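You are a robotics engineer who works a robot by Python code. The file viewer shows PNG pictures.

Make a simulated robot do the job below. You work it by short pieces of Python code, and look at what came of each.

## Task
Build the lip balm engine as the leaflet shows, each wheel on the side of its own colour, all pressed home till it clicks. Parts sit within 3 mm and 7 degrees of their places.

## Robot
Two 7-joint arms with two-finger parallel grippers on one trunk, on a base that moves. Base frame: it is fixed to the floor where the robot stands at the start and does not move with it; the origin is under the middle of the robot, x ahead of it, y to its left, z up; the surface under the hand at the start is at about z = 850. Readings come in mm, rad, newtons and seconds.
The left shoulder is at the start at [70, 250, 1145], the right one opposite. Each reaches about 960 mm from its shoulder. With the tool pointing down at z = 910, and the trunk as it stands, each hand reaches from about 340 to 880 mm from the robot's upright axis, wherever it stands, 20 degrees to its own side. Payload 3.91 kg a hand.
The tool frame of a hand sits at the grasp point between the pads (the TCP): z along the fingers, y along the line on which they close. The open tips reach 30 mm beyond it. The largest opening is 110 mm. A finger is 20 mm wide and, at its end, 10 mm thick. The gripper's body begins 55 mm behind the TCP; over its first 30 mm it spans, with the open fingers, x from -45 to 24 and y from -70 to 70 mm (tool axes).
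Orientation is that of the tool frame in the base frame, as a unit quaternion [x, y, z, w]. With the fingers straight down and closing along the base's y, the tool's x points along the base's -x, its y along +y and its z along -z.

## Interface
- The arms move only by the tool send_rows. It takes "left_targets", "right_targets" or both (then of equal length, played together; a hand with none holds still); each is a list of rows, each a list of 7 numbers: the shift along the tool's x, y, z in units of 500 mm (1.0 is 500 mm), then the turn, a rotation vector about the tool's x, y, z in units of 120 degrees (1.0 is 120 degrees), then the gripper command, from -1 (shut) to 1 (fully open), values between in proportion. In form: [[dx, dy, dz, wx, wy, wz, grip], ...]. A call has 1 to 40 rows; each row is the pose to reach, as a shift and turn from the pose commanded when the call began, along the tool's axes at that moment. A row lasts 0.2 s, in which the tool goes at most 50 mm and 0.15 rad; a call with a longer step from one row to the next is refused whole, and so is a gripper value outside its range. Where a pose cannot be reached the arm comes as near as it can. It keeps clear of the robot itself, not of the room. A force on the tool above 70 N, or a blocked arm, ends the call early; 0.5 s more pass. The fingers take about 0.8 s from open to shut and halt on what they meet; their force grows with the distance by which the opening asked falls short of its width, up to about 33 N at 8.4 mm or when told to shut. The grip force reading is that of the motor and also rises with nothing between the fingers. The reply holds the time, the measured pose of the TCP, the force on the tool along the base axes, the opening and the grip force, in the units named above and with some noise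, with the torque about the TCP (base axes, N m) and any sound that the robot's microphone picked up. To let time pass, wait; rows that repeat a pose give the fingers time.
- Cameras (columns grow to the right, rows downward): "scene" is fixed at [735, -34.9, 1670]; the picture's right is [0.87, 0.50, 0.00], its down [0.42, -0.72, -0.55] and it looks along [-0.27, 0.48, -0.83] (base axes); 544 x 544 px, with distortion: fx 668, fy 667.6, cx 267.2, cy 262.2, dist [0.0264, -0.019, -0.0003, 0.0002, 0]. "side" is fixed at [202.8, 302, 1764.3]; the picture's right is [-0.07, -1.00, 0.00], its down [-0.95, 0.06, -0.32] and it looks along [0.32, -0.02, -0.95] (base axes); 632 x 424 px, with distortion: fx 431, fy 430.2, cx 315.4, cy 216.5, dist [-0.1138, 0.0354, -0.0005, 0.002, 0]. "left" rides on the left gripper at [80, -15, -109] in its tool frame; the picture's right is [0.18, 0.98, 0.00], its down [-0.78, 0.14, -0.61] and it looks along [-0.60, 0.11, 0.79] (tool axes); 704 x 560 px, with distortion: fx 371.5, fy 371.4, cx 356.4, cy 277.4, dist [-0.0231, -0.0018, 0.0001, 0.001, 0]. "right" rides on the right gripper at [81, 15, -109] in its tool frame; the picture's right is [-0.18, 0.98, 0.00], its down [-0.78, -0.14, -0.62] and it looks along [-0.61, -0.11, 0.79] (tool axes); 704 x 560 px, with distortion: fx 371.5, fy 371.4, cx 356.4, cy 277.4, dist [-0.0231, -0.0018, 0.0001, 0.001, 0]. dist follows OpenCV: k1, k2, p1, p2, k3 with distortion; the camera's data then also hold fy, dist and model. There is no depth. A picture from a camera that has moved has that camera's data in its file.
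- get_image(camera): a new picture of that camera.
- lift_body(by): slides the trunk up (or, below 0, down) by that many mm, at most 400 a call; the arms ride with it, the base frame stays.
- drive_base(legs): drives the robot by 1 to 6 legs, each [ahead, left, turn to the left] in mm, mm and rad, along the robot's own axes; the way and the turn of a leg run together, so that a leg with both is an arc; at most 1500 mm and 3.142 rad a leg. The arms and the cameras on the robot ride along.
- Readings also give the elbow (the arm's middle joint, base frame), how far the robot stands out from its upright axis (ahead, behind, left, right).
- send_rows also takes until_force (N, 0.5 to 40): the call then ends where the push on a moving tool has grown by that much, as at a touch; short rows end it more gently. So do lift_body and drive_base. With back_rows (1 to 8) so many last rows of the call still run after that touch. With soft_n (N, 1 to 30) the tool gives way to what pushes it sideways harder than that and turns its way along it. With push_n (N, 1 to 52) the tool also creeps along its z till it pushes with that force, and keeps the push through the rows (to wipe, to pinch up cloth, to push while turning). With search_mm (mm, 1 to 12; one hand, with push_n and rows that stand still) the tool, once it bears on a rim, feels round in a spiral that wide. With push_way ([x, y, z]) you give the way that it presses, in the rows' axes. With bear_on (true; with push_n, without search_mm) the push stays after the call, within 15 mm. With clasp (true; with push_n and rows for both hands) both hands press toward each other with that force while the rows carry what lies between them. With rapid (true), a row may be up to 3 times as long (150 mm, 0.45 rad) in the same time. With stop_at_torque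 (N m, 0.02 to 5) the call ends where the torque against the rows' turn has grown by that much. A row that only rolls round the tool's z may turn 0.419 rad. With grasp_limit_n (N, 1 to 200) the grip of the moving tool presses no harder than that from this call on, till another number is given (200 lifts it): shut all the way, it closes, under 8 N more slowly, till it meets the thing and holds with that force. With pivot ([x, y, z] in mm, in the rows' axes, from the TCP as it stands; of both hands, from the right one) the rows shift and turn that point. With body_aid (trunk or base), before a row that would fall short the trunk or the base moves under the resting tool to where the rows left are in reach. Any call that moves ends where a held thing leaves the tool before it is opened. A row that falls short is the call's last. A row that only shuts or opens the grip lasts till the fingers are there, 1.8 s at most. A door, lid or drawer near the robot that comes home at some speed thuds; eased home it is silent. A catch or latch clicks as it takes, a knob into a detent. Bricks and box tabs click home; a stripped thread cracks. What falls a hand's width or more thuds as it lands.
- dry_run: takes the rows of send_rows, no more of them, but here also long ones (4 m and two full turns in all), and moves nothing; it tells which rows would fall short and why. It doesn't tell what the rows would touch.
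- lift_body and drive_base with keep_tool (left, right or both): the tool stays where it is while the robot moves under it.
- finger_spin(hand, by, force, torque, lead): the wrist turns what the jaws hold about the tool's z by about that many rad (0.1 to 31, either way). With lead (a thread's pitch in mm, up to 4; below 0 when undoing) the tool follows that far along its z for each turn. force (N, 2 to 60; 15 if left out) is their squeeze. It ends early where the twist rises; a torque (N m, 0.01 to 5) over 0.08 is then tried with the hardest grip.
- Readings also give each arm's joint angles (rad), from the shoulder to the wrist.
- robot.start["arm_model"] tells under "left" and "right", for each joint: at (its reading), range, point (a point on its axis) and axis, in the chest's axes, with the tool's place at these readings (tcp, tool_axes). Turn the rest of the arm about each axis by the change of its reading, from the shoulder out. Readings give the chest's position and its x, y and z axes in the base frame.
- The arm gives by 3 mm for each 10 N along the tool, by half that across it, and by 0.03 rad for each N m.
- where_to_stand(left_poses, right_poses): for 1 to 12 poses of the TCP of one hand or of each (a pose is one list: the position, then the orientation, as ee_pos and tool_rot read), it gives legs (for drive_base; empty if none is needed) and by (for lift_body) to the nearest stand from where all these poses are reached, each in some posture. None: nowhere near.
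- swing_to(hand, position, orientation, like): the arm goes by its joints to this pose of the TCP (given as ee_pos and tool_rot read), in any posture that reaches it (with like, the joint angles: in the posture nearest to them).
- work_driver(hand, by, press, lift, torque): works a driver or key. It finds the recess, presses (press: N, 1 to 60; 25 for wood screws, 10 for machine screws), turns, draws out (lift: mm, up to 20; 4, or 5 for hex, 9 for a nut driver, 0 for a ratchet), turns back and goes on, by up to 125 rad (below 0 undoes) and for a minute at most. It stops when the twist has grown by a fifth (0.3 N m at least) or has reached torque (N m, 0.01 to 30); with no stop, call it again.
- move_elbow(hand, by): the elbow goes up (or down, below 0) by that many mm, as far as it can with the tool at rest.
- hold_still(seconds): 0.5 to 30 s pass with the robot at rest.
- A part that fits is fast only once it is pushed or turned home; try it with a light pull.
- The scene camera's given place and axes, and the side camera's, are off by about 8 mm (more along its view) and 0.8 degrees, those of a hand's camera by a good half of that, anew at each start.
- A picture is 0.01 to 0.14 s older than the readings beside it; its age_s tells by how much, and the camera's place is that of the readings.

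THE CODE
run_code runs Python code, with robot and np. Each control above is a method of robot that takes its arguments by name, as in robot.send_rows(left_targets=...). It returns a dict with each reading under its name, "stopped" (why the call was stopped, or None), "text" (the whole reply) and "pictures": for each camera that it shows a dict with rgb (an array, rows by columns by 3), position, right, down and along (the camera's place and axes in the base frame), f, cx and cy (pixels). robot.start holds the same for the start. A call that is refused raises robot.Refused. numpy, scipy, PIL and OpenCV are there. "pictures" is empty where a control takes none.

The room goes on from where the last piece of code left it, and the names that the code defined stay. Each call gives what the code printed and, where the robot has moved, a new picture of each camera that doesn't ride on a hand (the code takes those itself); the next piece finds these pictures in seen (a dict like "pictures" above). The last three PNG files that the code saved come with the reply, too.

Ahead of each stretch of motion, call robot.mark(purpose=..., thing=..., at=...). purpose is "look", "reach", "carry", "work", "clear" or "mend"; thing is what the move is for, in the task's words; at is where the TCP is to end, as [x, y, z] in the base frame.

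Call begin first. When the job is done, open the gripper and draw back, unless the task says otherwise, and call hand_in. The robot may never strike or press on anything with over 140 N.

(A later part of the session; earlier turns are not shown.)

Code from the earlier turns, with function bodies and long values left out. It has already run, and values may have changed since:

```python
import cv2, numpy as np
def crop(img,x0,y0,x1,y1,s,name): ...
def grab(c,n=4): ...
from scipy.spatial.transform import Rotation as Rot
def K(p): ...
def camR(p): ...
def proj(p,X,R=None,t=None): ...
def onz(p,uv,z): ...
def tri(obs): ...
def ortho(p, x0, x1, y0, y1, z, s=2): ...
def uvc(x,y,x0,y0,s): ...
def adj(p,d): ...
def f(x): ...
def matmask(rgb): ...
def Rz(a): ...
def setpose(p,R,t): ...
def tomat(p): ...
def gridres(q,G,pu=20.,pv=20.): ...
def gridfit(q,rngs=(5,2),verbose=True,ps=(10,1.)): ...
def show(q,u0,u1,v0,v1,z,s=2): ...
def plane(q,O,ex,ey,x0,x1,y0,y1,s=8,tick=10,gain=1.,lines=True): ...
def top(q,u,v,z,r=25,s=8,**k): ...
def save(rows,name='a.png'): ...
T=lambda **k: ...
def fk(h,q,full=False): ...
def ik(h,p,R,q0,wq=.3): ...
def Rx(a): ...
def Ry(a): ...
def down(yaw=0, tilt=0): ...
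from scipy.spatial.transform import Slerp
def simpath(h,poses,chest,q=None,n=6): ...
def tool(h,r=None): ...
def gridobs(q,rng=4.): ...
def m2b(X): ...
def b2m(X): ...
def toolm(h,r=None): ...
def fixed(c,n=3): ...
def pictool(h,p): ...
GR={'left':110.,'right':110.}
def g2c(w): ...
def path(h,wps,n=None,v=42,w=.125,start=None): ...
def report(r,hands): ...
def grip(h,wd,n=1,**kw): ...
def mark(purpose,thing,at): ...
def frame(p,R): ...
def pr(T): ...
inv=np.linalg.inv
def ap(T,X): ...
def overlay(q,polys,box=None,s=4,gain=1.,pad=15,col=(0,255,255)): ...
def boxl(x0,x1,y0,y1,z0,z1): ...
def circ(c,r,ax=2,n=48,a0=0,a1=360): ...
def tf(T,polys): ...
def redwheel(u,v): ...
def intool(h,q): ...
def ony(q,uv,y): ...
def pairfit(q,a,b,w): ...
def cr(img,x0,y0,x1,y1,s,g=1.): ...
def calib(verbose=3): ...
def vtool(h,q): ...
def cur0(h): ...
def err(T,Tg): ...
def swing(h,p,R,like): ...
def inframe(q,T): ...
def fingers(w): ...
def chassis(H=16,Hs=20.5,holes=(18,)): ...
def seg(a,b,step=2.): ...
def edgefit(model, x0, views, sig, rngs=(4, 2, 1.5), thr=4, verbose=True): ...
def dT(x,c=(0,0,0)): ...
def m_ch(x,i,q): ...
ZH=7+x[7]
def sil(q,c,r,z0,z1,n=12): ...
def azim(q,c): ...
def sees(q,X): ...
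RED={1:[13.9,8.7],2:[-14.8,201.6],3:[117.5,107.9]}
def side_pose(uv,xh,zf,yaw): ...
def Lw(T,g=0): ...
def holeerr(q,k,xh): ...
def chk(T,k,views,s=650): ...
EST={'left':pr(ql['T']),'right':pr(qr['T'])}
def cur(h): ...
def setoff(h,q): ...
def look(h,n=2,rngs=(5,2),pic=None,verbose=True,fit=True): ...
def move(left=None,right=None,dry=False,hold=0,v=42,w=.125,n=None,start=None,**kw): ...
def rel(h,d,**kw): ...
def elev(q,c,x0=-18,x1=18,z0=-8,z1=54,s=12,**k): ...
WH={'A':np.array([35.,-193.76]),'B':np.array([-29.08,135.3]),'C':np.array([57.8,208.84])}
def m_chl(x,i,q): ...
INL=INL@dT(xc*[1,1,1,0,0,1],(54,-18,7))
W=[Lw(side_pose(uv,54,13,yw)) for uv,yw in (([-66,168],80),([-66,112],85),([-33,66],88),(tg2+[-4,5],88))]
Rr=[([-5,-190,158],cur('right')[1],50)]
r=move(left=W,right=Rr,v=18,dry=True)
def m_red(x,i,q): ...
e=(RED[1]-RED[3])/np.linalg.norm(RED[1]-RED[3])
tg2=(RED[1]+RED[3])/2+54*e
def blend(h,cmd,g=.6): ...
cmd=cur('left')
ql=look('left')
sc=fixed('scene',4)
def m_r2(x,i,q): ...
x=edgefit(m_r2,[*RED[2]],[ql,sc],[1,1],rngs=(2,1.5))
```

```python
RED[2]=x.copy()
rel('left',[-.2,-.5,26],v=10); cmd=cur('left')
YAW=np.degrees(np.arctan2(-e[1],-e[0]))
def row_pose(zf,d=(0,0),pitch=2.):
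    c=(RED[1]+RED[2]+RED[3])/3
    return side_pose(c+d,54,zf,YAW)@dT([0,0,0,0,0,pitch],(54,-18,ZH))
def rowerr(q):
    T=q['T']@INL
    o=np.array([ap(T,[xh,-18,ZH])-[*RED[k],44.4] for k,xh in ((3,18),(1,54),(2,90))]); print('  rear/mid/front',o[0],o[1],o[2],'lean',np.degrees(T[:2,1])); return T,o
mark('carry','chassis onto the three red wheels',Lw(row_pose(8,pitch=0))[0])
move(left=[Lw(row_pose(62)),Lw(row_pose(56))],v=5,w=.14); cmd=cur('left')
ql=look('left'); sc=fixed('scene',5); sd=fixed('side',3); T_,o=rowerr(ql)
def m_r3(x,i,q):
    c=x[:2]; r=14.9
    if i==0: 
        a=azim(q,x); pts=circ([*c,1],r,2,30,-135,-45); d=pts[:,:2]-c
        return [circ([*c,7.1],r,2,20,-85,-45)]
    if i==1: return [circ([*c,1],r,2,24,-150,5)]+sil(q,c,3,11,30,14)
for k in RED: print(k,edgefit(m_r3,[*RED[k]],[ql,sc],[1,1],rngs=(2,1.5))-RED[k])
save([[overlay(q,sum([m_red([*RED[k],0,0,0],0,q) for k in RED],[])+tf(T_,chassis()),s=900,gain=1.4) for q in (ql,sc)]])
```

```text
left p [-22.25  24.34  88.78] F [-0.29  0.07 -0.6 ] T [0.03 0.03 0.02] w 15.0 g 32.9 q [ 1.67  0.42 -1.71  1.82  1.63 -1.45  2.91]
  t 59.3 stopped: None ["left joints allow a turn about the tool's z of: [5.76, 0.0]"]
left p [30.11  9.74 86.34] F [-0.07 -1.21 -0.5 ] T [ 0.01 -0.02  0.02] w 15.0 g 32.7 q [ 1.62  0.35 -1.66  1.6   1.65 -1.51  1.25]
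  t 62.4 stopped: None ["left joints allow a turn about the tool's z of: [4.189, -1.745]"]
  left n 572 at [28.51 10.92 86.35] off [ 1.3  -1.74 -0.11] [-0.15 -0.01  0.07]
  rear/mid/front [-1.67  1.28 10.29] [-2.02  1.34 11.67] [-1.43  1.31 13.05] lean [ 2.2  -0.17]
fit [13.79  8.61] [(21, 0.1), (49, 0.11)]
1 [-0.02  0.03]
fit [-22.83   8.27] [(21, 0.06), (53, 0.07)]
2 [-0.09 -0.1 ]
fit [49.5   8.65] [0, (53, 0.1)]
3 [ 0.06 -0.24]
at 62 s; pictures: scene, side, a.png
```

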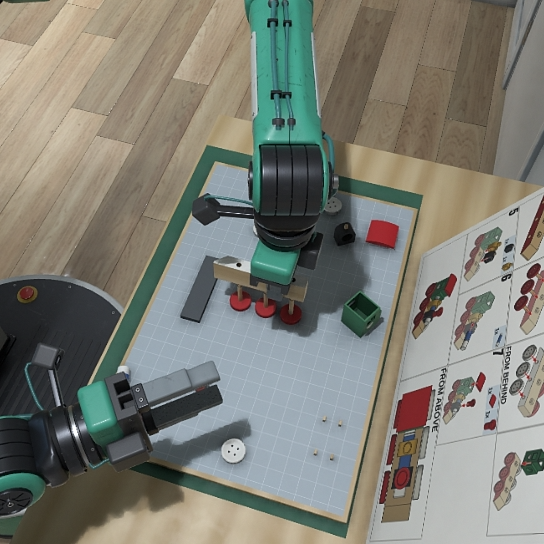

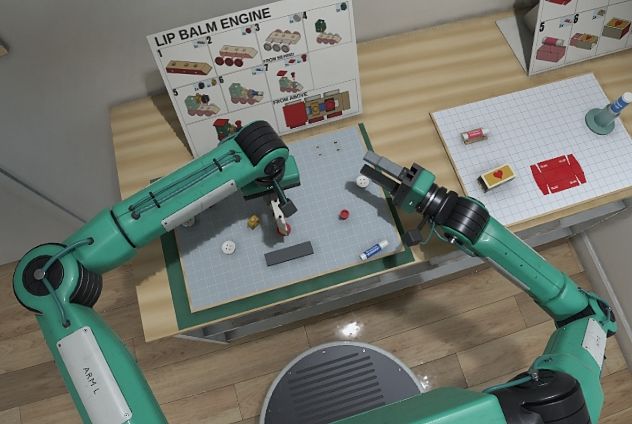

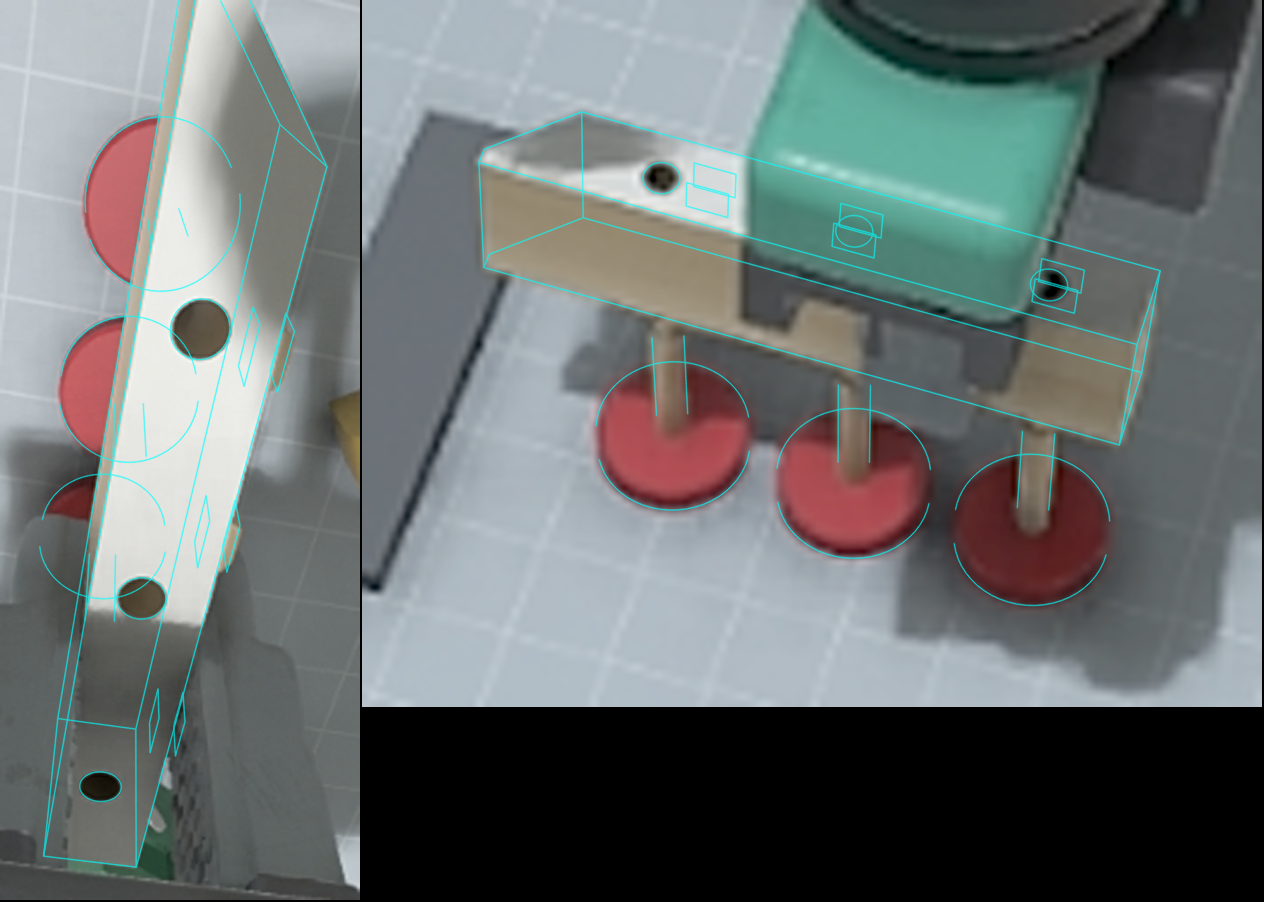

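```python
RED[2]=np.array([-22.8,8.3]); RED[3]=np.array([49.45,8.82])
def step(d,n=2,**kw):
    global ql,T_,o
    r=rel('left',np.array(d,float),n=n,**kw); ql=look('left',verbose=False); T_,o=rowerr(ql); return r
step([1.4,-1.2,-3.5])
m=o.mean(0)
step([-.6*(m[0]+.15),-.6*m[1],1.2-o[0,2]],n=4,until_force=4)
```

```text
left p [29.91  9.72 82.85] F [ 0.23 -0.36  0.1 ] T [ 0.01 -0.02  0.  ] w 15.0 g 33.2 q [ 1.62  0.34 -1.66  1.59  1.65 -1.51  1.25]
  t 63.2 stopped: None ["left joints allow a turn about the tool's z of: [4.189, -1.745]"]
  rear/mid/front [-0.19  0.57  6.2 ] [-0.53  0.49  7.54] [0.11 0.45 8.88] lean [ 2.13 -0.16]
left p [29.99  9.81 77.24] F [ 0.13 -0.34  0.6 ] T [ 0.    0.01 -0.01] w 15.0 g 32.8 q [ 1.61  0.34 -1.67  1.59  1.64 -1.5   1.25]
  t 64.3 stopped: None ["left joints allow a turn about the tool's z of: [4.189, -1.745]"]
  rear/mid/front [-0.65  0.08  1.52] [-0.99 -0.01  2.86] [-0.35 -0.04  4.21] lean [ 2.14 -0.16]
at 64 s; pictures: scene, side
```

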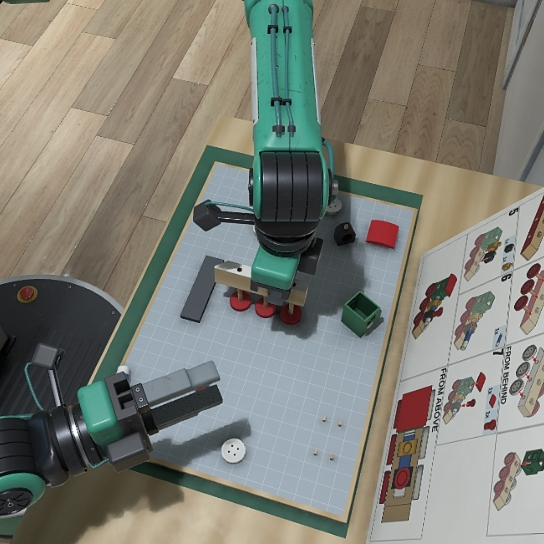

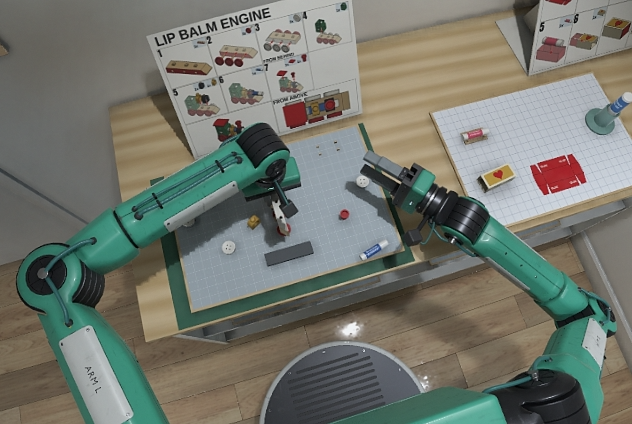

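```python
p,R=cur('left')
mark('work','three red wheels, into the chassis',Lw(row_pose(8,pitch=0))[0])
r=move(left=[(p+[.3,0,-.6],R),(p+[.45,0,-3],R),(p+[.3,0,-6.5],R)],v=.8,until_force=6)
ql=look('left',verbose=False); T_,o=rowerr(ql)
```

```text
left p [29.81  9.62 71.06] F [-0.47  0.62 -0.2 ] T [ 0.01 -0.02  0.01] w 15.0 g 32.5 q [ 1.6   0.34 -1.67  1.59  1.63 -1.5   1.25]
  t 66.7 stopped: None ["left joints allow a turn about the tool's z of: [4.189, -1.745]"]
  rear/mid/front [ 0.23  0.11 -4.49] [-0.11  0.02 -3.12] [ 0.54 -0.03 -1.76] lean [ 2.17 -0.15]
at 67 s; pictures: scene, side
```

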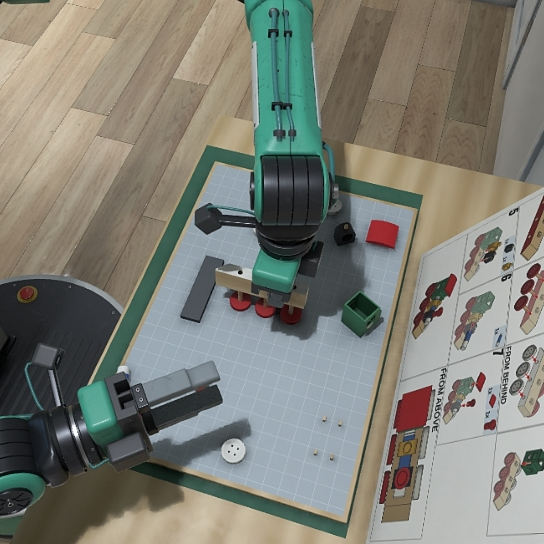

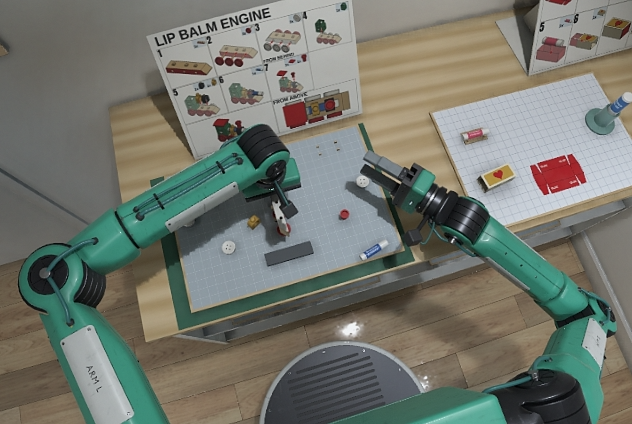

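```python
r=move(left=[Lw(row_pose(34,pitch=0)),Lw(row_pose(11,pitch=0))],v=5,until_force=6)
ql=look('left',verbose=False); T_,o=rowerr(ql)
if not r['stopped']:
    step([0,0,-(o[1,2]+44.4-7.6)-3],n=5,hold=2,until_force=10)
sc=fixed('scene')
save([[overlay(q,tf(T_,chassis()),s=900,gain=1.2,pad=25) for q in (ql,sc)]])
```

```text
left p [29.03  9.69 41.9 ] F [ 0.14  0.17 -0.4 ] T [ 0.   -0.03 -0.01] w 15.0 g 33.1 q [ 1.56  0.35 -1.7   1.61  1.56 -1.44  1.27]
  t 68.5 stopped: None ["left joints allow a turn about the tool's z of: [4.189, -1.745]"]
  rear/mid/front [ -0.3   -0.19 -33.82] [ -0.66  -0.3  -33.87] [ -0.04  -0.36 -33.91] lean [-0.08  0.03]
left p [28.65  9.44 35.52] F [-1.41  0.12  7.1 ] T [ 0.02  0.18 -0.04] w 15.0 g 32.7 q [ 1.57  0.34 -1.71  1.61  1.56 -1.43  1.27]
  t 70.1 stopped: None ['left_mean force: [-1.59, 0.13, 6.38]', 'right_mean force: [0.16, -0.53, 0.08]', "left joints allow a turn about the tool's z of: [4.189, -1.745]"]
  rear/mid/front [ -0.4    0.02 -36.49] [ -0.76  -0.09 -36.39] [ -0.14  -0.15 -36.28] lean [0.16 0.08]
at 70 s; pictures: scene, side, a.png
```

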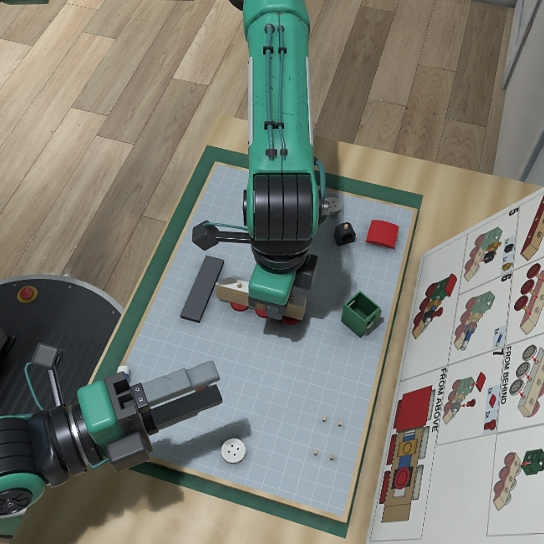

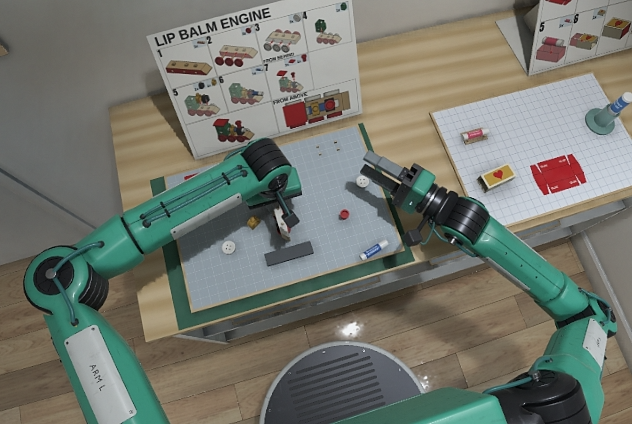

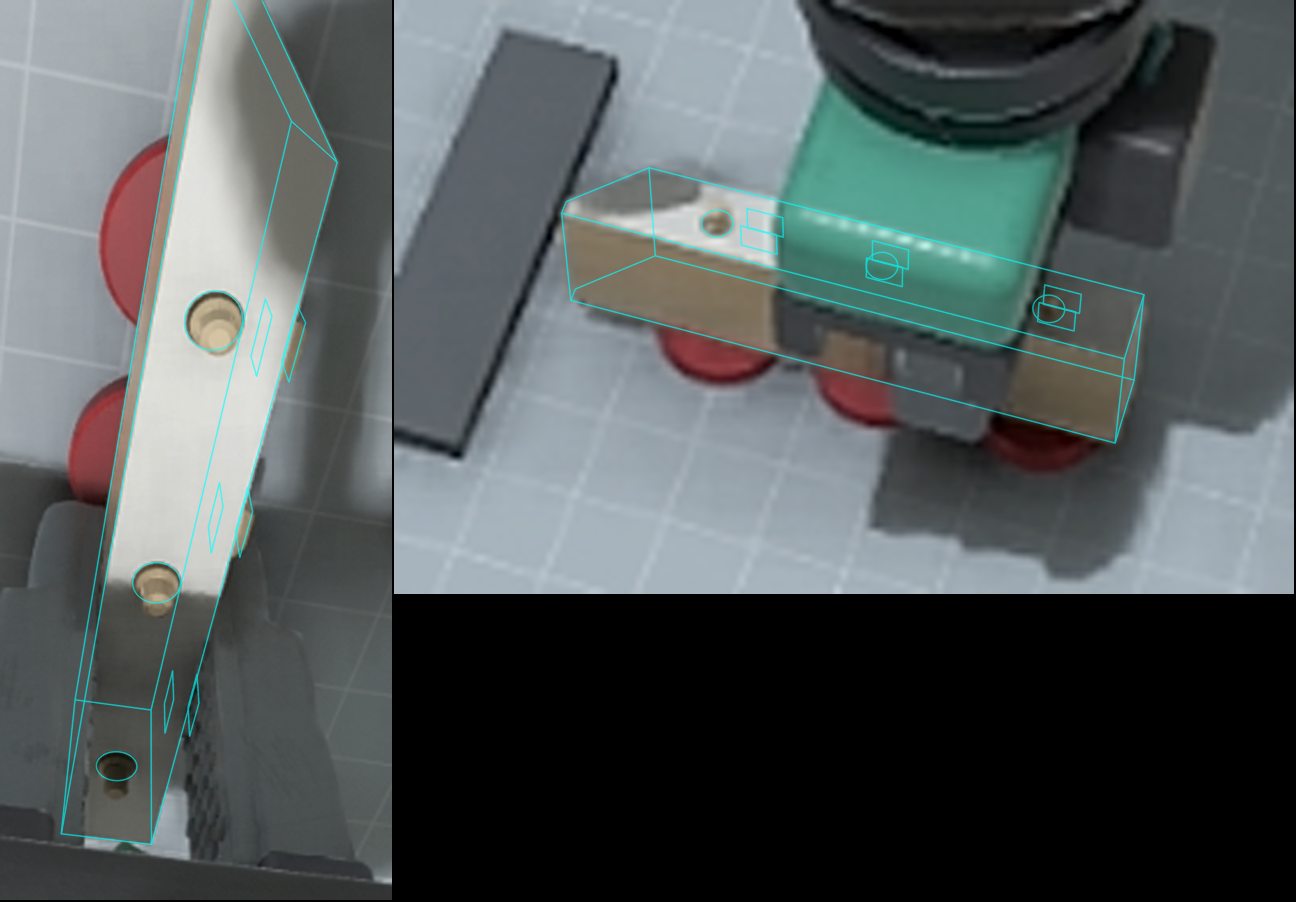

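```python
CHS=T_.copy()
p,R=cur('left'); mark('clear','chassis',p+[0,0,55])
move(left=[(p+[0,0,3],R,0)],n=1)
move(left=[(p+[0,0,3],R,36)],n=2)
move(left=[(p+[0,0,60],R,44)],v=25)
qa=look('left')
def gp(uv,z,yaw=0,tilt=0):
    R=down(yaw,tilt); return np.array([uv[0],uv[1],z])+R[:,0]*1.0,R
mark('reach','white wheels',gp(WH['B'],30.2)[0])
move(left=[(*gp(WH['B']+[5,-12],80),44),(*gp(WH['B'],48),44)],right=[(*gp(WH['A'],80),44),(*gp(WH['A'],48),44)])
ql=look('left'); qr=look('right'); sc=fixed('scene')
save([[top(ql,*WH['B'],7,22,10),top(qr,*WH['A'],7,22,10)],[qa['rgb'],overlay(sc,tf(CHS,chassis()),s=600)]])
```

```text
left p [28.68  9.68 41.86] F [-1.66  0.38  2.6 ] T [ 0.02  0.14 -0.  ] w 15.0 g 32.7 q [ 1.57  0.34 -1.71  1.61  1.56 -1.43  1.27]
  t 70.5 stopped: None ["left joints allow a turn about the tool's z of: [4.189, -1.745]"]
left p [28.68  9.68 41.86] F [ 0.54 -0.33  0.2 ] T [ 0.01 -0.03  0.02] w 36.1 g 0.1 q [ 1.57  0.34 -1.71  1.61  1.56 -1.43  1.27]
  t 71.3 stopped: None ['left_mean force: [-0.73, -0.39, 0.62]', 'right_mean force: [-0.23, 0.01, 0.02]', "left joints allow a turn about the tool's z of: [4.189, -1.745]"]
left p [28.68  9.68 98.86] F [ 1.2  -0.58  0.  ] T [ 0.01 -0.    0.  ] w 43.2 g 0.1 q [ 1.63  0.35 -1.65  1.62  1.62 -1.51  1.27]
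  t 72.8 stopped: None ["left joints allow a turn about the tool's z of: [4.189, -1.745]"]
  left n 563 at [27.92 10.53 95.6 ] off [ 0.93  0.25 -0.96] [-0.02  0.02 -0.  ]
left p [-30.08 135.3   48.  ] F [ 0.5  -0.94  0.8 ] T [-0.05 -0.01  0.02] w 43.2 g 0.0 q [ 1.59  0.69 -1.72  1.95  1.52 -1.44  1.27]
right p [  34.   -193.76   48.  ] F [-0.69  0.57  0.5 ] T [ 0.02 -0.01  0.01] w 44.4 g 0.1 q [ 1.21  0.67 -1.2   1.77 -1.83  1.76 -2.13]
  t 77.1 stopped: None ["left joints allow a turn about the tool's z of: [4.189, -1.745]", "right joints allow a turn about the tool's z of: [5.236, -0.873]"]
  left n 241 at [-30.32 135.3   47.52] off [ 0.27 -1.09 -1.23] [-0.11  0.05  0.01]
  right n 249 at [  32.18 -195.41   46.49] off [0.94 0.03 0.52] [-0.07  0.05  0.08]
at 77 s; pictures: scene, side, a.png
```

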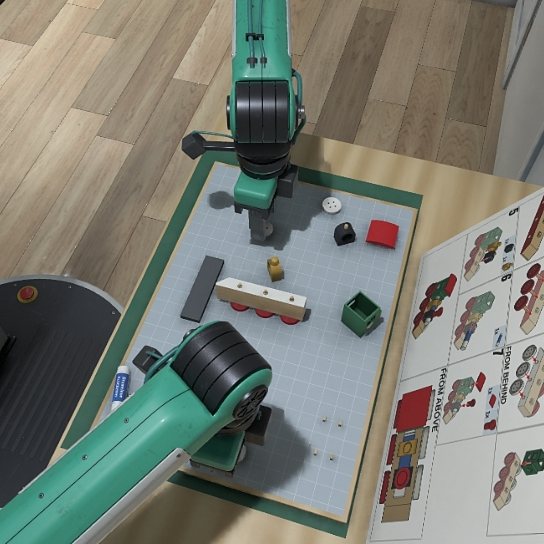

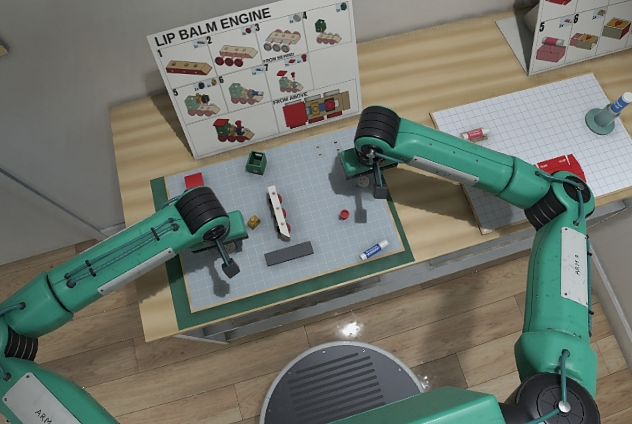

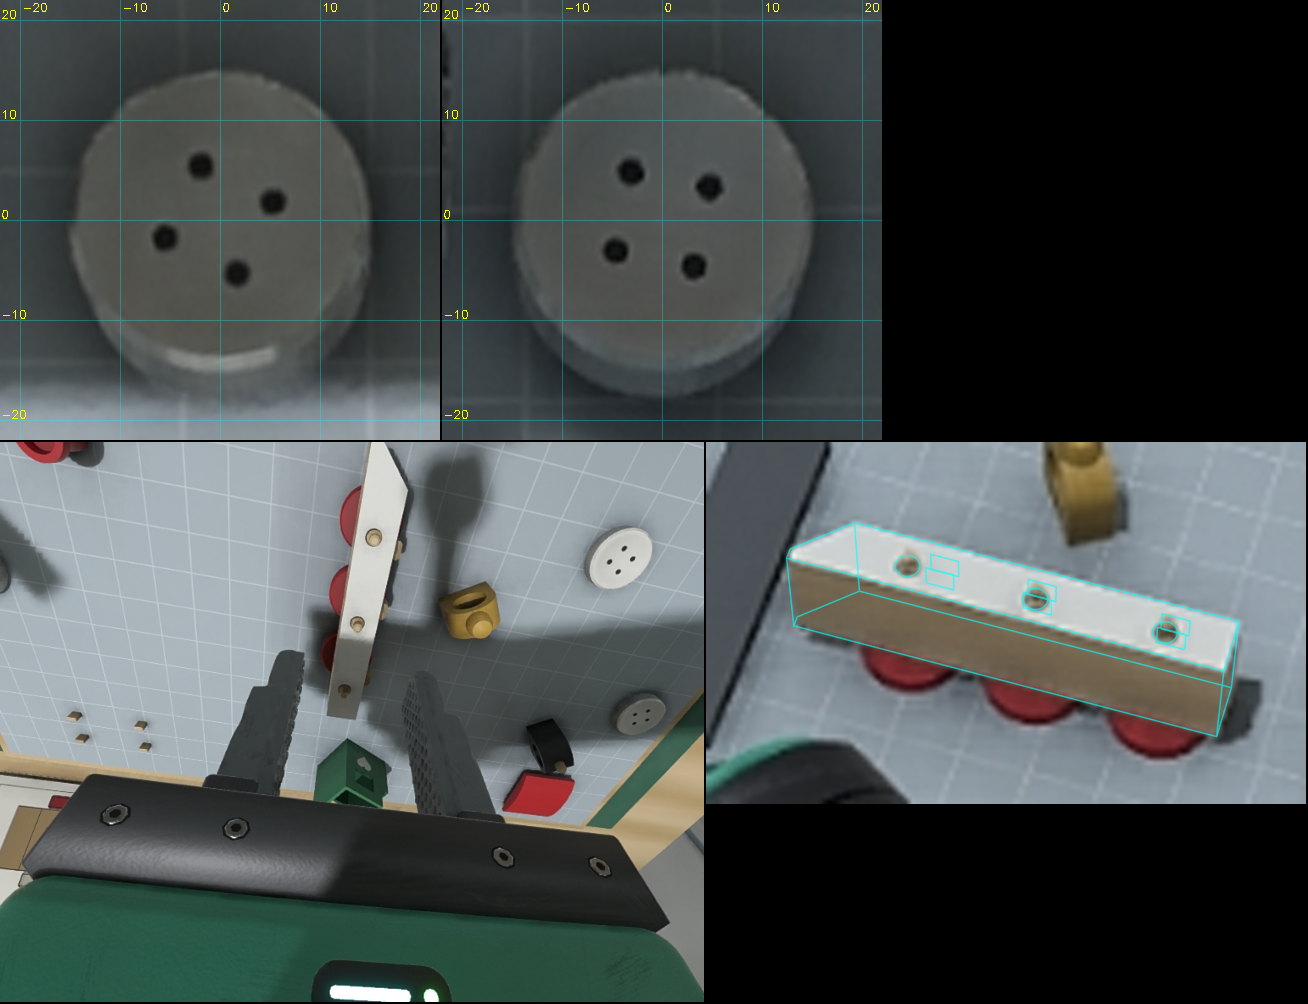

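```python
move(left=[(*gp(WH['B'],30.0),40)],right=[(*gp(WH['A'],30.0),40)],v=8)
ql=look('left'); qr=look('right')
if abs(ql['T'][2,3]-30)<1.1 and abs(qr['T'][2,3]-30)<1.1:
    r=robot.send_rows(left_targets=[[0,0,0,0,0,0,-1]],right_targets=[[0,0,0,0,0,0,-1]]); GR.update(left=0,right=0); report(r,['left','right'])
    ql=look('left',3); qr=look('right',3)
def dots(q,T):
    # centre of the four dots, in the frame T (z up, origin at the wheel's underside centre)
    s=12; xs=np.arange(-10,10,1/s); X,Y=np.meshgrid(xs,xs)
    uv=proj(q,ap(T,np.stack([X,Y,X*0+7.05],-1))).astype(np.float32)
    g=cv2.GaussianBlur(cv2.remap(q['rgb'].astype(np.float32).mean(2),uv[...,0],uv[...,1],cv2.INTER_CUBIC),(0,0),2)
    bg=cv2.morphologyEx(g,cv2.MORPH_CLOSE,np.ones((50,50),np.uint8))
    n,lab,st,ce=cv2.connectedComponentsWithStats((g<.6*bg).astype(np.uint8))
    c=np.array([ce[i]/s-10 for i in range(1,n) if st[i,4]>150]); print('  dots',len(c),c.mean(0),np.linalg.norm(c-c.mean(0),axis=1))
    return c.mean(0)
INW={}
for h,q,k in (('left',ql,'B'),('right',qr,'A')):
    Tw=frame([*WH[k],0],np.eye(3)); Tw[:2,3]+=dots(q,Tw); INW[h]=inv(q['T'])@Tw; print(INW[h][:3,3])
def m_tip(x,i,q):
    a=azim(q,x); return [circ([x[0],x[1],49.3],2.0,2,16,a-80,a+80),circ([x[0],x[1],49.3],1.9,2,12,a+110,a+250),circ([x[0],x[1],44.45],3.,2,16,a+80,a+280)]
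AX={xh:edgefit(m_tip,ap(CHS,[xh,18,ZH])[:2],[qa],[.5,.5],rngs=(1.5,1)) for xh in (18,54,90)}
print({xh:AX[xh]-ap(CHS,[xh,18,ZH])[:2] for xh in AX})
save([[overlay(qa,m_tip(AX[xh],0,qa),s=450,pad=6) for xh in AX],[cr(ql['rgb'],270,170,450,330,4,1.5),cr(qr['rgb'],270,170,450,330,4,1.5)]])
```

```text
left p [-30.08 135.3   30.  ] F [ 0.2  -0.46 -0.6 ] T [-0.02  0.01  0.01] w 40.0 g 0.1 q [ 1.56  0.69 -1.73  1.94  1.5  -1.42  1.26]
right p [  34.   -193.76   30.  ] F [-1.06 -0.17  0.6 ] T [0.06 0.01 0.01] w 41.6 g 0.0 q [ 1.19  0.67 -1.21  1.75 -1.85  1.73 -2.14]
  t 78.7 stopped: None ["left joints allow a turn about the tool's z of: [4.189, -1.745]", "right joints allow a turn about the tool's z of: [5.236, -0.873]"]
  left n 200 at [-30.22 133.71  30.29] off [ 0.25 -0.61  0.03] [-0.03  0.15  0.07]
  right n 192 at [  34.59 -194.55   29.3 ] off [ 1.02  0.38 -0.19] [-0.03  0.01  0.01]
left p [-30.22 133.71  30.29] F [-0.72 -0.45  0.9 ] T [ 0.01 -0.02 -0.02] w 29.1 g 33.2 q [ 1.56  0.69 -1.73  1.94  1.5  -1.42  1.26]
right p [  34.59 -194.55   29.3 ] F [ 0.64  0.57 -1.  ] T [ 0.02  0.04 -0.02] w 29.2 g 33.1 q [ 1.19  0.67 -1.21  1.75 -1.85  1.73 -2.13]
  t 79.9 stopped: None ['left_mean force: [-0.02, -0.03, -0.14]', 'right_mean force: [0.27, -0.09, 0.07]', "left joints allow a turn about the tool's z of: [4.189, -1.745]", "right joints allow a turn about the tool's z of: [5.236, -0.873]"]
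  left n 192 at [-30.47 134.4   30.4 ] off [ 1.58 -1.23  0.09] [-0.09  0.01 -0.05]
  right n 183 at [  34.36 -194.29   29.33] off [ 0.57 -0.46  0.69] [0.03 0.04 0.03]
  dots 4 [ 0.67 -0.72] [5.74 5.7  5.71 5.72]
[-2.17  0.24 30.39]
  dots 4 [ 0.55 -0.9 ] [5.67 5.73 5.73 5.66]
[-1.15 -0.35 29.33]
fit [48.99  8.41] [(46, 0.31)]
fit [13.48  8.61] [(45, 0.24)]
fit [-22.53   8.45] [(36, 0.5)]
{18: array([-0.17, -0.48]), 54: array([0.33, 0.07]), 90: array([0.31, 0.26])}
at 80 s; pictures: scene, side, a.png
```

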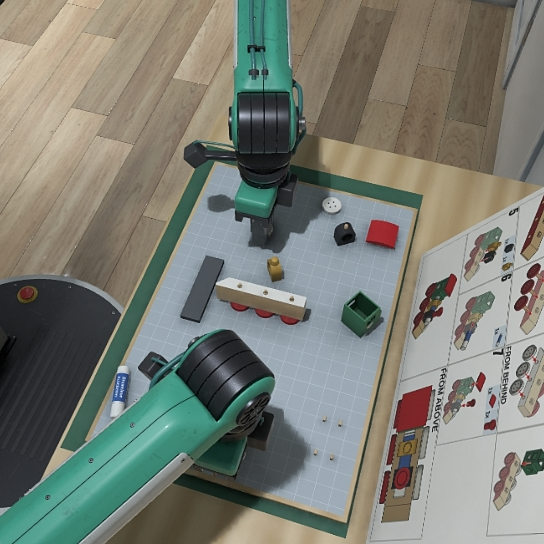

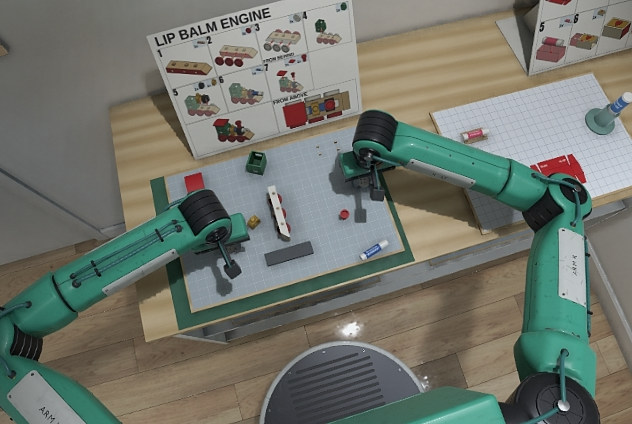

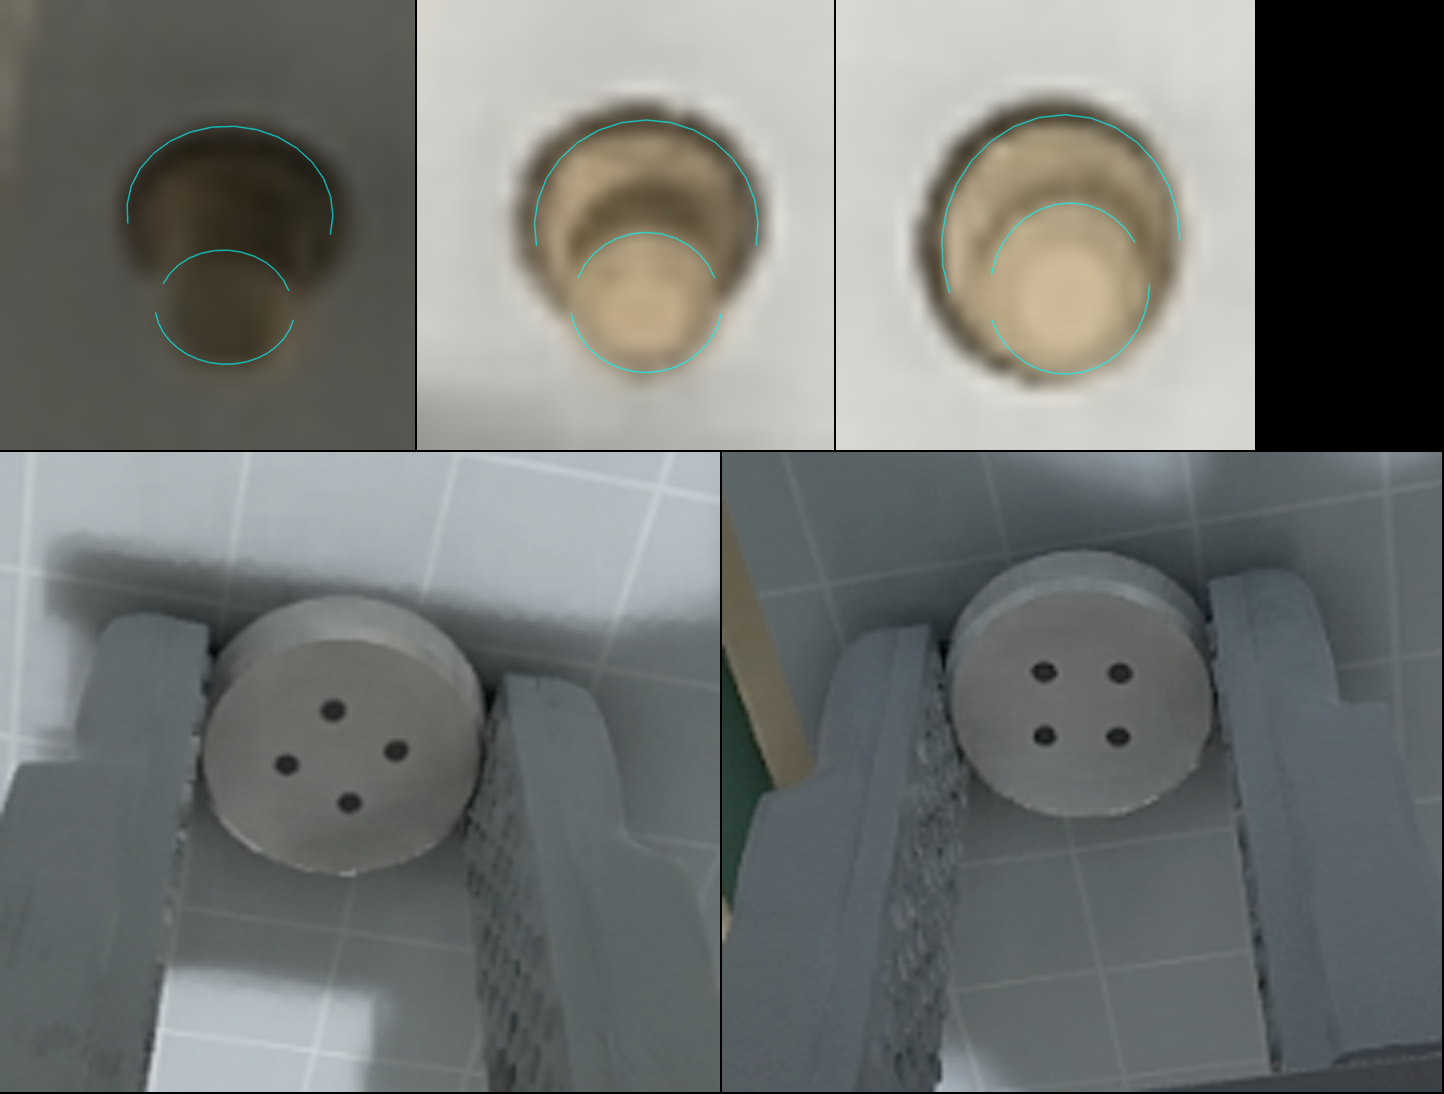

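```python
AX[18]=np.array([49.1,8.55]); sc0=fixed('scene'); ql0=ql
def Ww(h,uv,z,g=0): return (*pr(frame([uv[0],uv[1],z],np.eye(3))@inv(INW[h])),g)
def werr(h,q,xh,upd=False):
    T=q['T']@INW[h]; d=dots(q,T)
    if upd: INW[h]=INW[h]@frame([*d,0],np.eye(3)); T=q['T']@INW[h]
    e_=T[:3,3]-[*AX[xh],44.45]; print('  wheel-axle',e_,'lean',np.degrees(T[:2,2])); return T,e_
w0=(ql['T']@INW['left'])[:2,3]
mark('carry','first white wheel onto the rear axle',Ww('left',AX[18],44.5)[0])
move(left=[Ww('left',w0,50),Ww('left',(w0+AX[18])/2,66),Ww('left',AX[18],62),Ww('left',AX[18],54)],v=30); cmd=cur('left')
ql=look('left'); Tw,e_=werr('left',ql,18); sc=fixed('scene'); sd=fixed('side')
def white(): return [circ([0,0,1],14.9),circ([0,0,7.2],14.9)]
save([[top(sc0,*w0,7.2,22,8,gain=1.5),top(ql0,*w0,1,22,8,gain=1.5),top(ql0,*w0,7.5,22,8,gain=1.5)],[overlay(q,tf(Tw,white()),s=450,gain=1.4) for q in (ql,sc,sd)]])
```

```text
left p [47.05  8.37 84.4 ] F [-0.7   0.06  0.5 ] T [ 0.01  0.02 -0.01] w 29.1 g 32.9 q [ 1.63  0.33 -1.67  1.55  1.63 -1.5   1.23]
  t 82.7 stopped: None ["left joints allow a turn about the tool's z of: [4.189, -1.745]"]
  left n 501 at [47.39  8.02 85.25] off [ 0.37 -1.17 -0.11] [-0.05  0.05  0.02]
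  dots 4 [-0.  0.] [5.75 5.71 5.72 5.73]
  wheel-axle [ 0.34 -0.35 10.4 ] lean [ 0.02 -0.02]
at 83 s; pictures: scene, side, a.png
```

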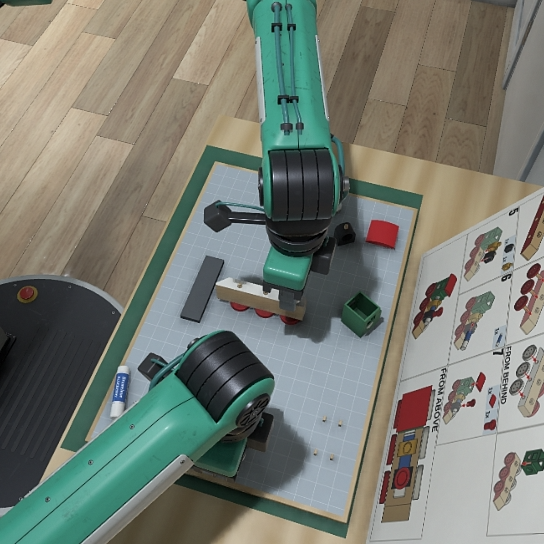

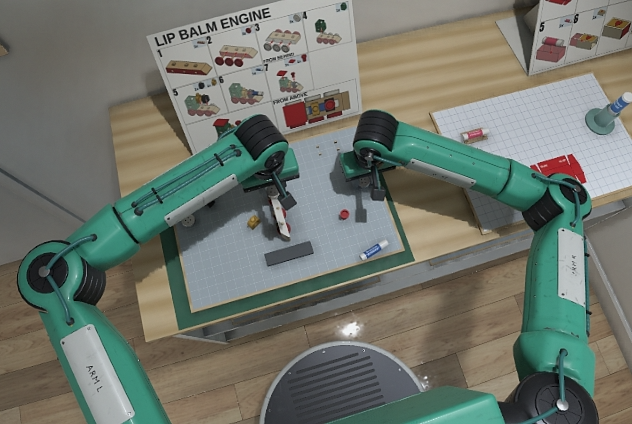

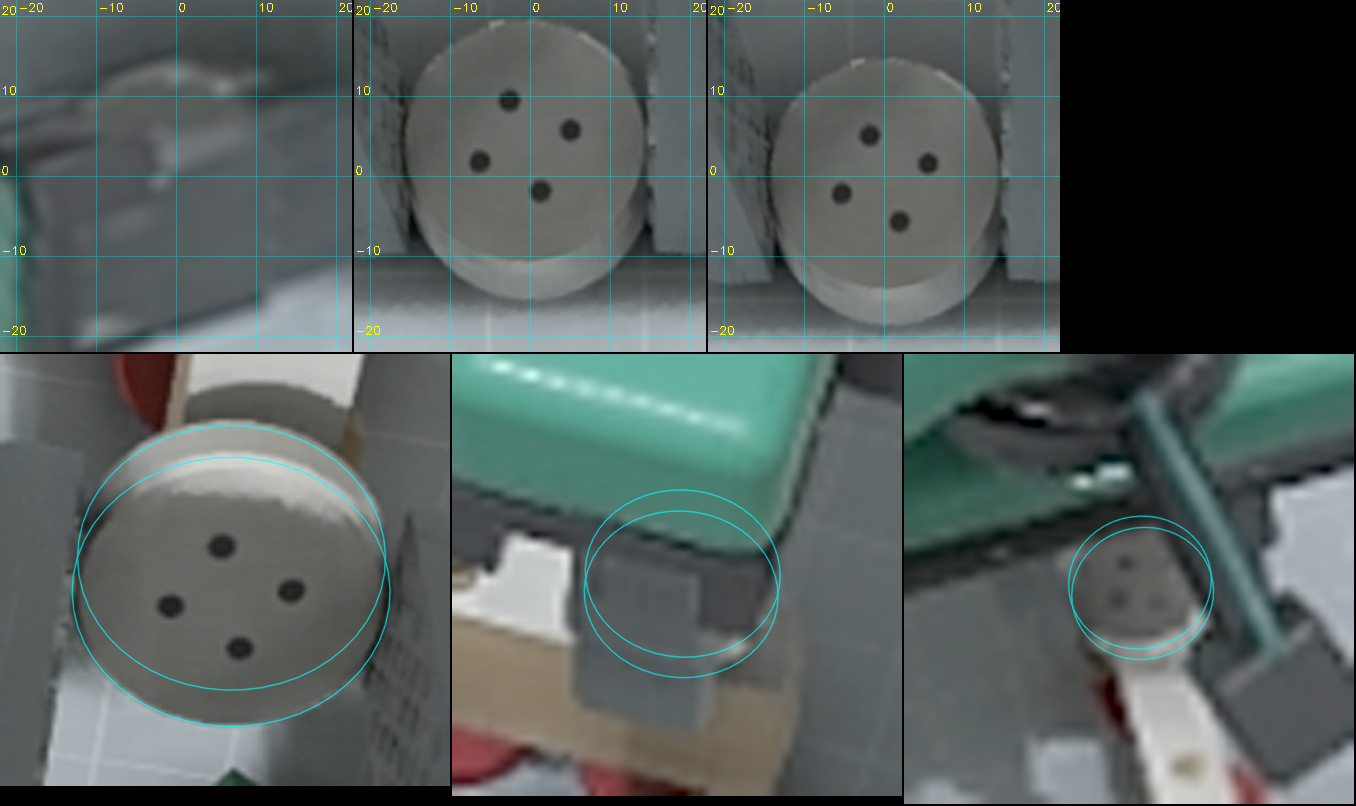

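```python
p,R=cur('left')
mark('work','first white wheel, pressed home',Ww('left',AX[18],44.5)[0])
r=move(left=[(p+[-.05,.2,-4],R),(p+[-.05,.2,-12],R)],v=1.8,until_force=6,hold=2)
ql=look('left'); Tw,e_=werr('left',ql,18)
```

```text
left p [48.22  7.98 80.99] F [-0.19  0.97  0.8 ] T [-0.   -0.02  0.04] w 29.1 g 33.1 q [ 1.62  0.33 -1.67  1.55  1.62 -1.49  1.23]
  t 84.8 stopped: stopped in row 8 (left hand): the force on the tool changed by as much as was asked; the commanded pose now lies on the row's line, as far along as the tool got ["left joints allow a turn about the tool's z of: [4.189, -1.745]", "stopped in row 8 (left hand): the force on the tool changed by as much as was asked; the commanded pose now lies on the row's line, as far along as the tool got"]
  left n 495 at [47.4   8.33 78.82] off [ 1.14 -1.75 -0.85] [-0.04  0.07  0.09]
  dots 4 [ 0. -0.] [5.75 5.71 5.72 5.72]
  wheel-axle [ 0.33 -0.04  3.97] lean [ 0.04 -0.01]
at 85 s; pictures: scene, side
```

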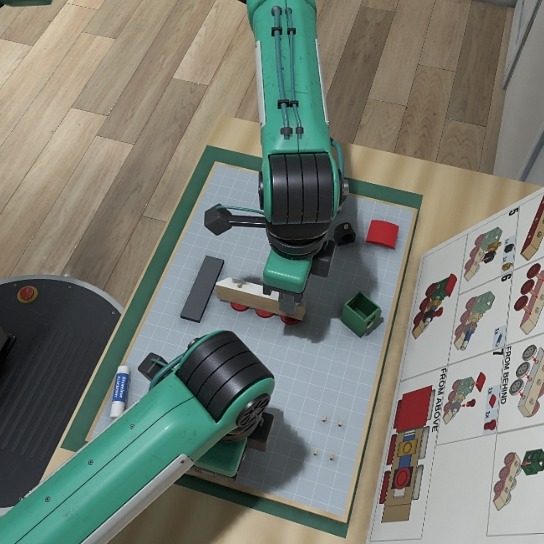

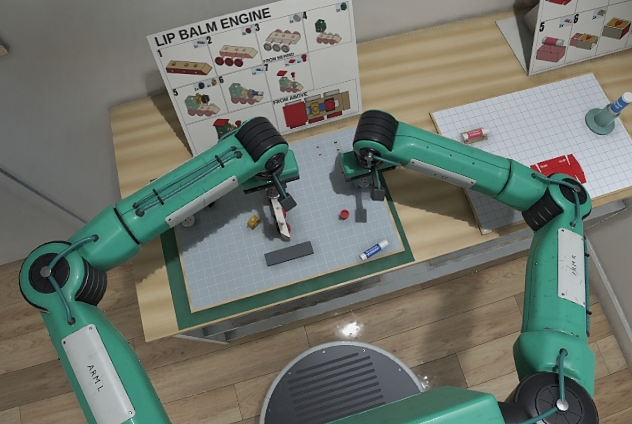

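```python
r=rel('left',[-.1,0,-10],v=2,hold=2)
ql=look('left'); Tw,e_=werr('left',ql,18)
```

```text
left p [47.3   8.33 68.82] F [ 0.36  0.23 10.6 ] T [-0.05  0.04 -0.  ] w 29.1 g 32.5 q [ 1.61  0.33 -1.67  1.55  1.61 -1.48  1.22]
  t 86.9 stopped: None ['left_mean force: [0.63, 0.2, 9.36]', 'right_mean force: [0.13, 0.16, 0.02]', "left joints allow a turn about the tool's z of: [4.189, -1.745]", 'heard: snap']
  left n 467 at [47.59  9.15 72.61] off [ 0.48 -0.1  -0.35] [-0.15  0.11  0.13]
  dots 4 [0.89 0.14] [5.8  5.86 5.82 5.8 ]
  wheel-axle [ 0.62  0.72 -2.24] lean [-0.13  0.12]
at 87 s; pictures: scene, side
```

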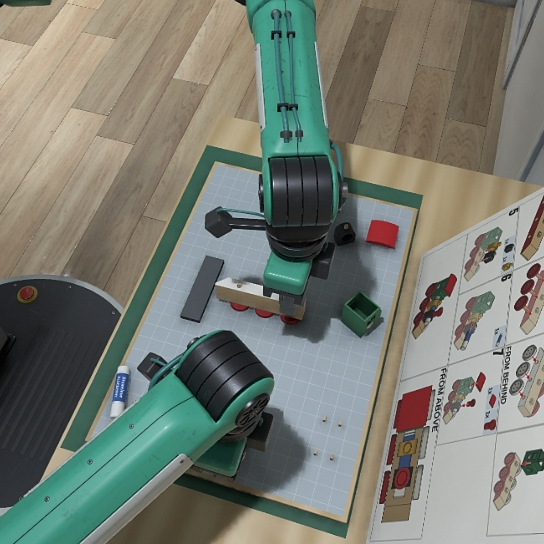

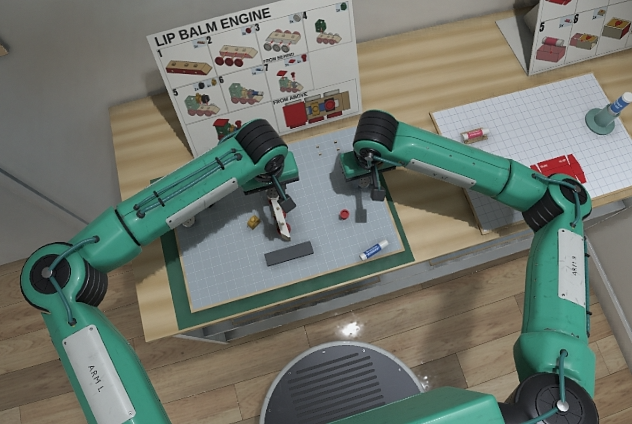

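```python
def release(h,dz,wd,up,thing):
    p,R=cur(h); mark('clear',thing,p+[0,0,up])
    r=move(**{h:[(p+[0,0,dz],R,0)]},n=1); EST[h]=(p,R)
    grip(h,wd); return move(**{h:[(p+[0,0,up],R,wd)]},v=20)
release('left',4,42,25,'first white wheel')
qa=look('left'); d_=dots(qa,frame([*AX[18],44.45],np.eye(3)))
for xh in (54,90): AX[xh]=edgefit(m_tip,AX[xh],[qa],[.5,.5],rngs=(2,1))
save([[overlay(qa,m_tip(AX[xh],0,qa),s=350,pad=6) for xh in (54,90)]+[overlay(qa,tf(frame([*AX[18],44.45],np.eye(3)),white()),s=500,gain=1.4)]])
```

```text
left p [47.59  9.15 76.61] F [0.77 0.23 3.  ] T [-0.02 -0.04  0.01] w 28.9 g 33.0 q [ 1.61  0.33 -1.67  1.56  1.61 -1.49  1.23]
  t 87.4 stopped: None ["left joints allow a turn about the tool's z of: [4.189, -1.745]"]
left p [47.59  9.15 72.61] F [-0.43 -0.52 -0.3 ] T [ 0.01  0.01 -0.04] w 42.1 g 0.1 q [ 1.61  0.33 -1.67  1.56  1.61 -1.48  1.23]
  t 88.0 stopped: None ['left_mean force: [0.71, 0.32, 1.15]', 'right_mean force: [-0.2, -0.28, -0.28]', "left joints allow a turn about the tool's z of: [4.189, -1.745]"]
left p [47.59  9.15 97.61] F [ 0.81  0.84 -0.1 ] T [-0.01 -0.01  0.02] w 42.1 g 0.1 q [ 1.64  0.33 -1.64  1.56  1.63 -1.52  1.23]
  t 89.1 stopped: None ["left joints allow a turn about the tool's z of: [4.189, -1.745]"]
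  left n 526 at [47.37  8.75 97.03] off [ 0.91 -0.59 -1.59] [-0.02  0.09  0.07]
  dots 4 [0.57 0.57] [5.76 5.67 5.69 5.71]
fit [13.36  8.57] [(37, 0.16)]
fit [-22.56   8.33] [(35, 0.15)]
at 89 s; pictures: scene, side, a.png
```

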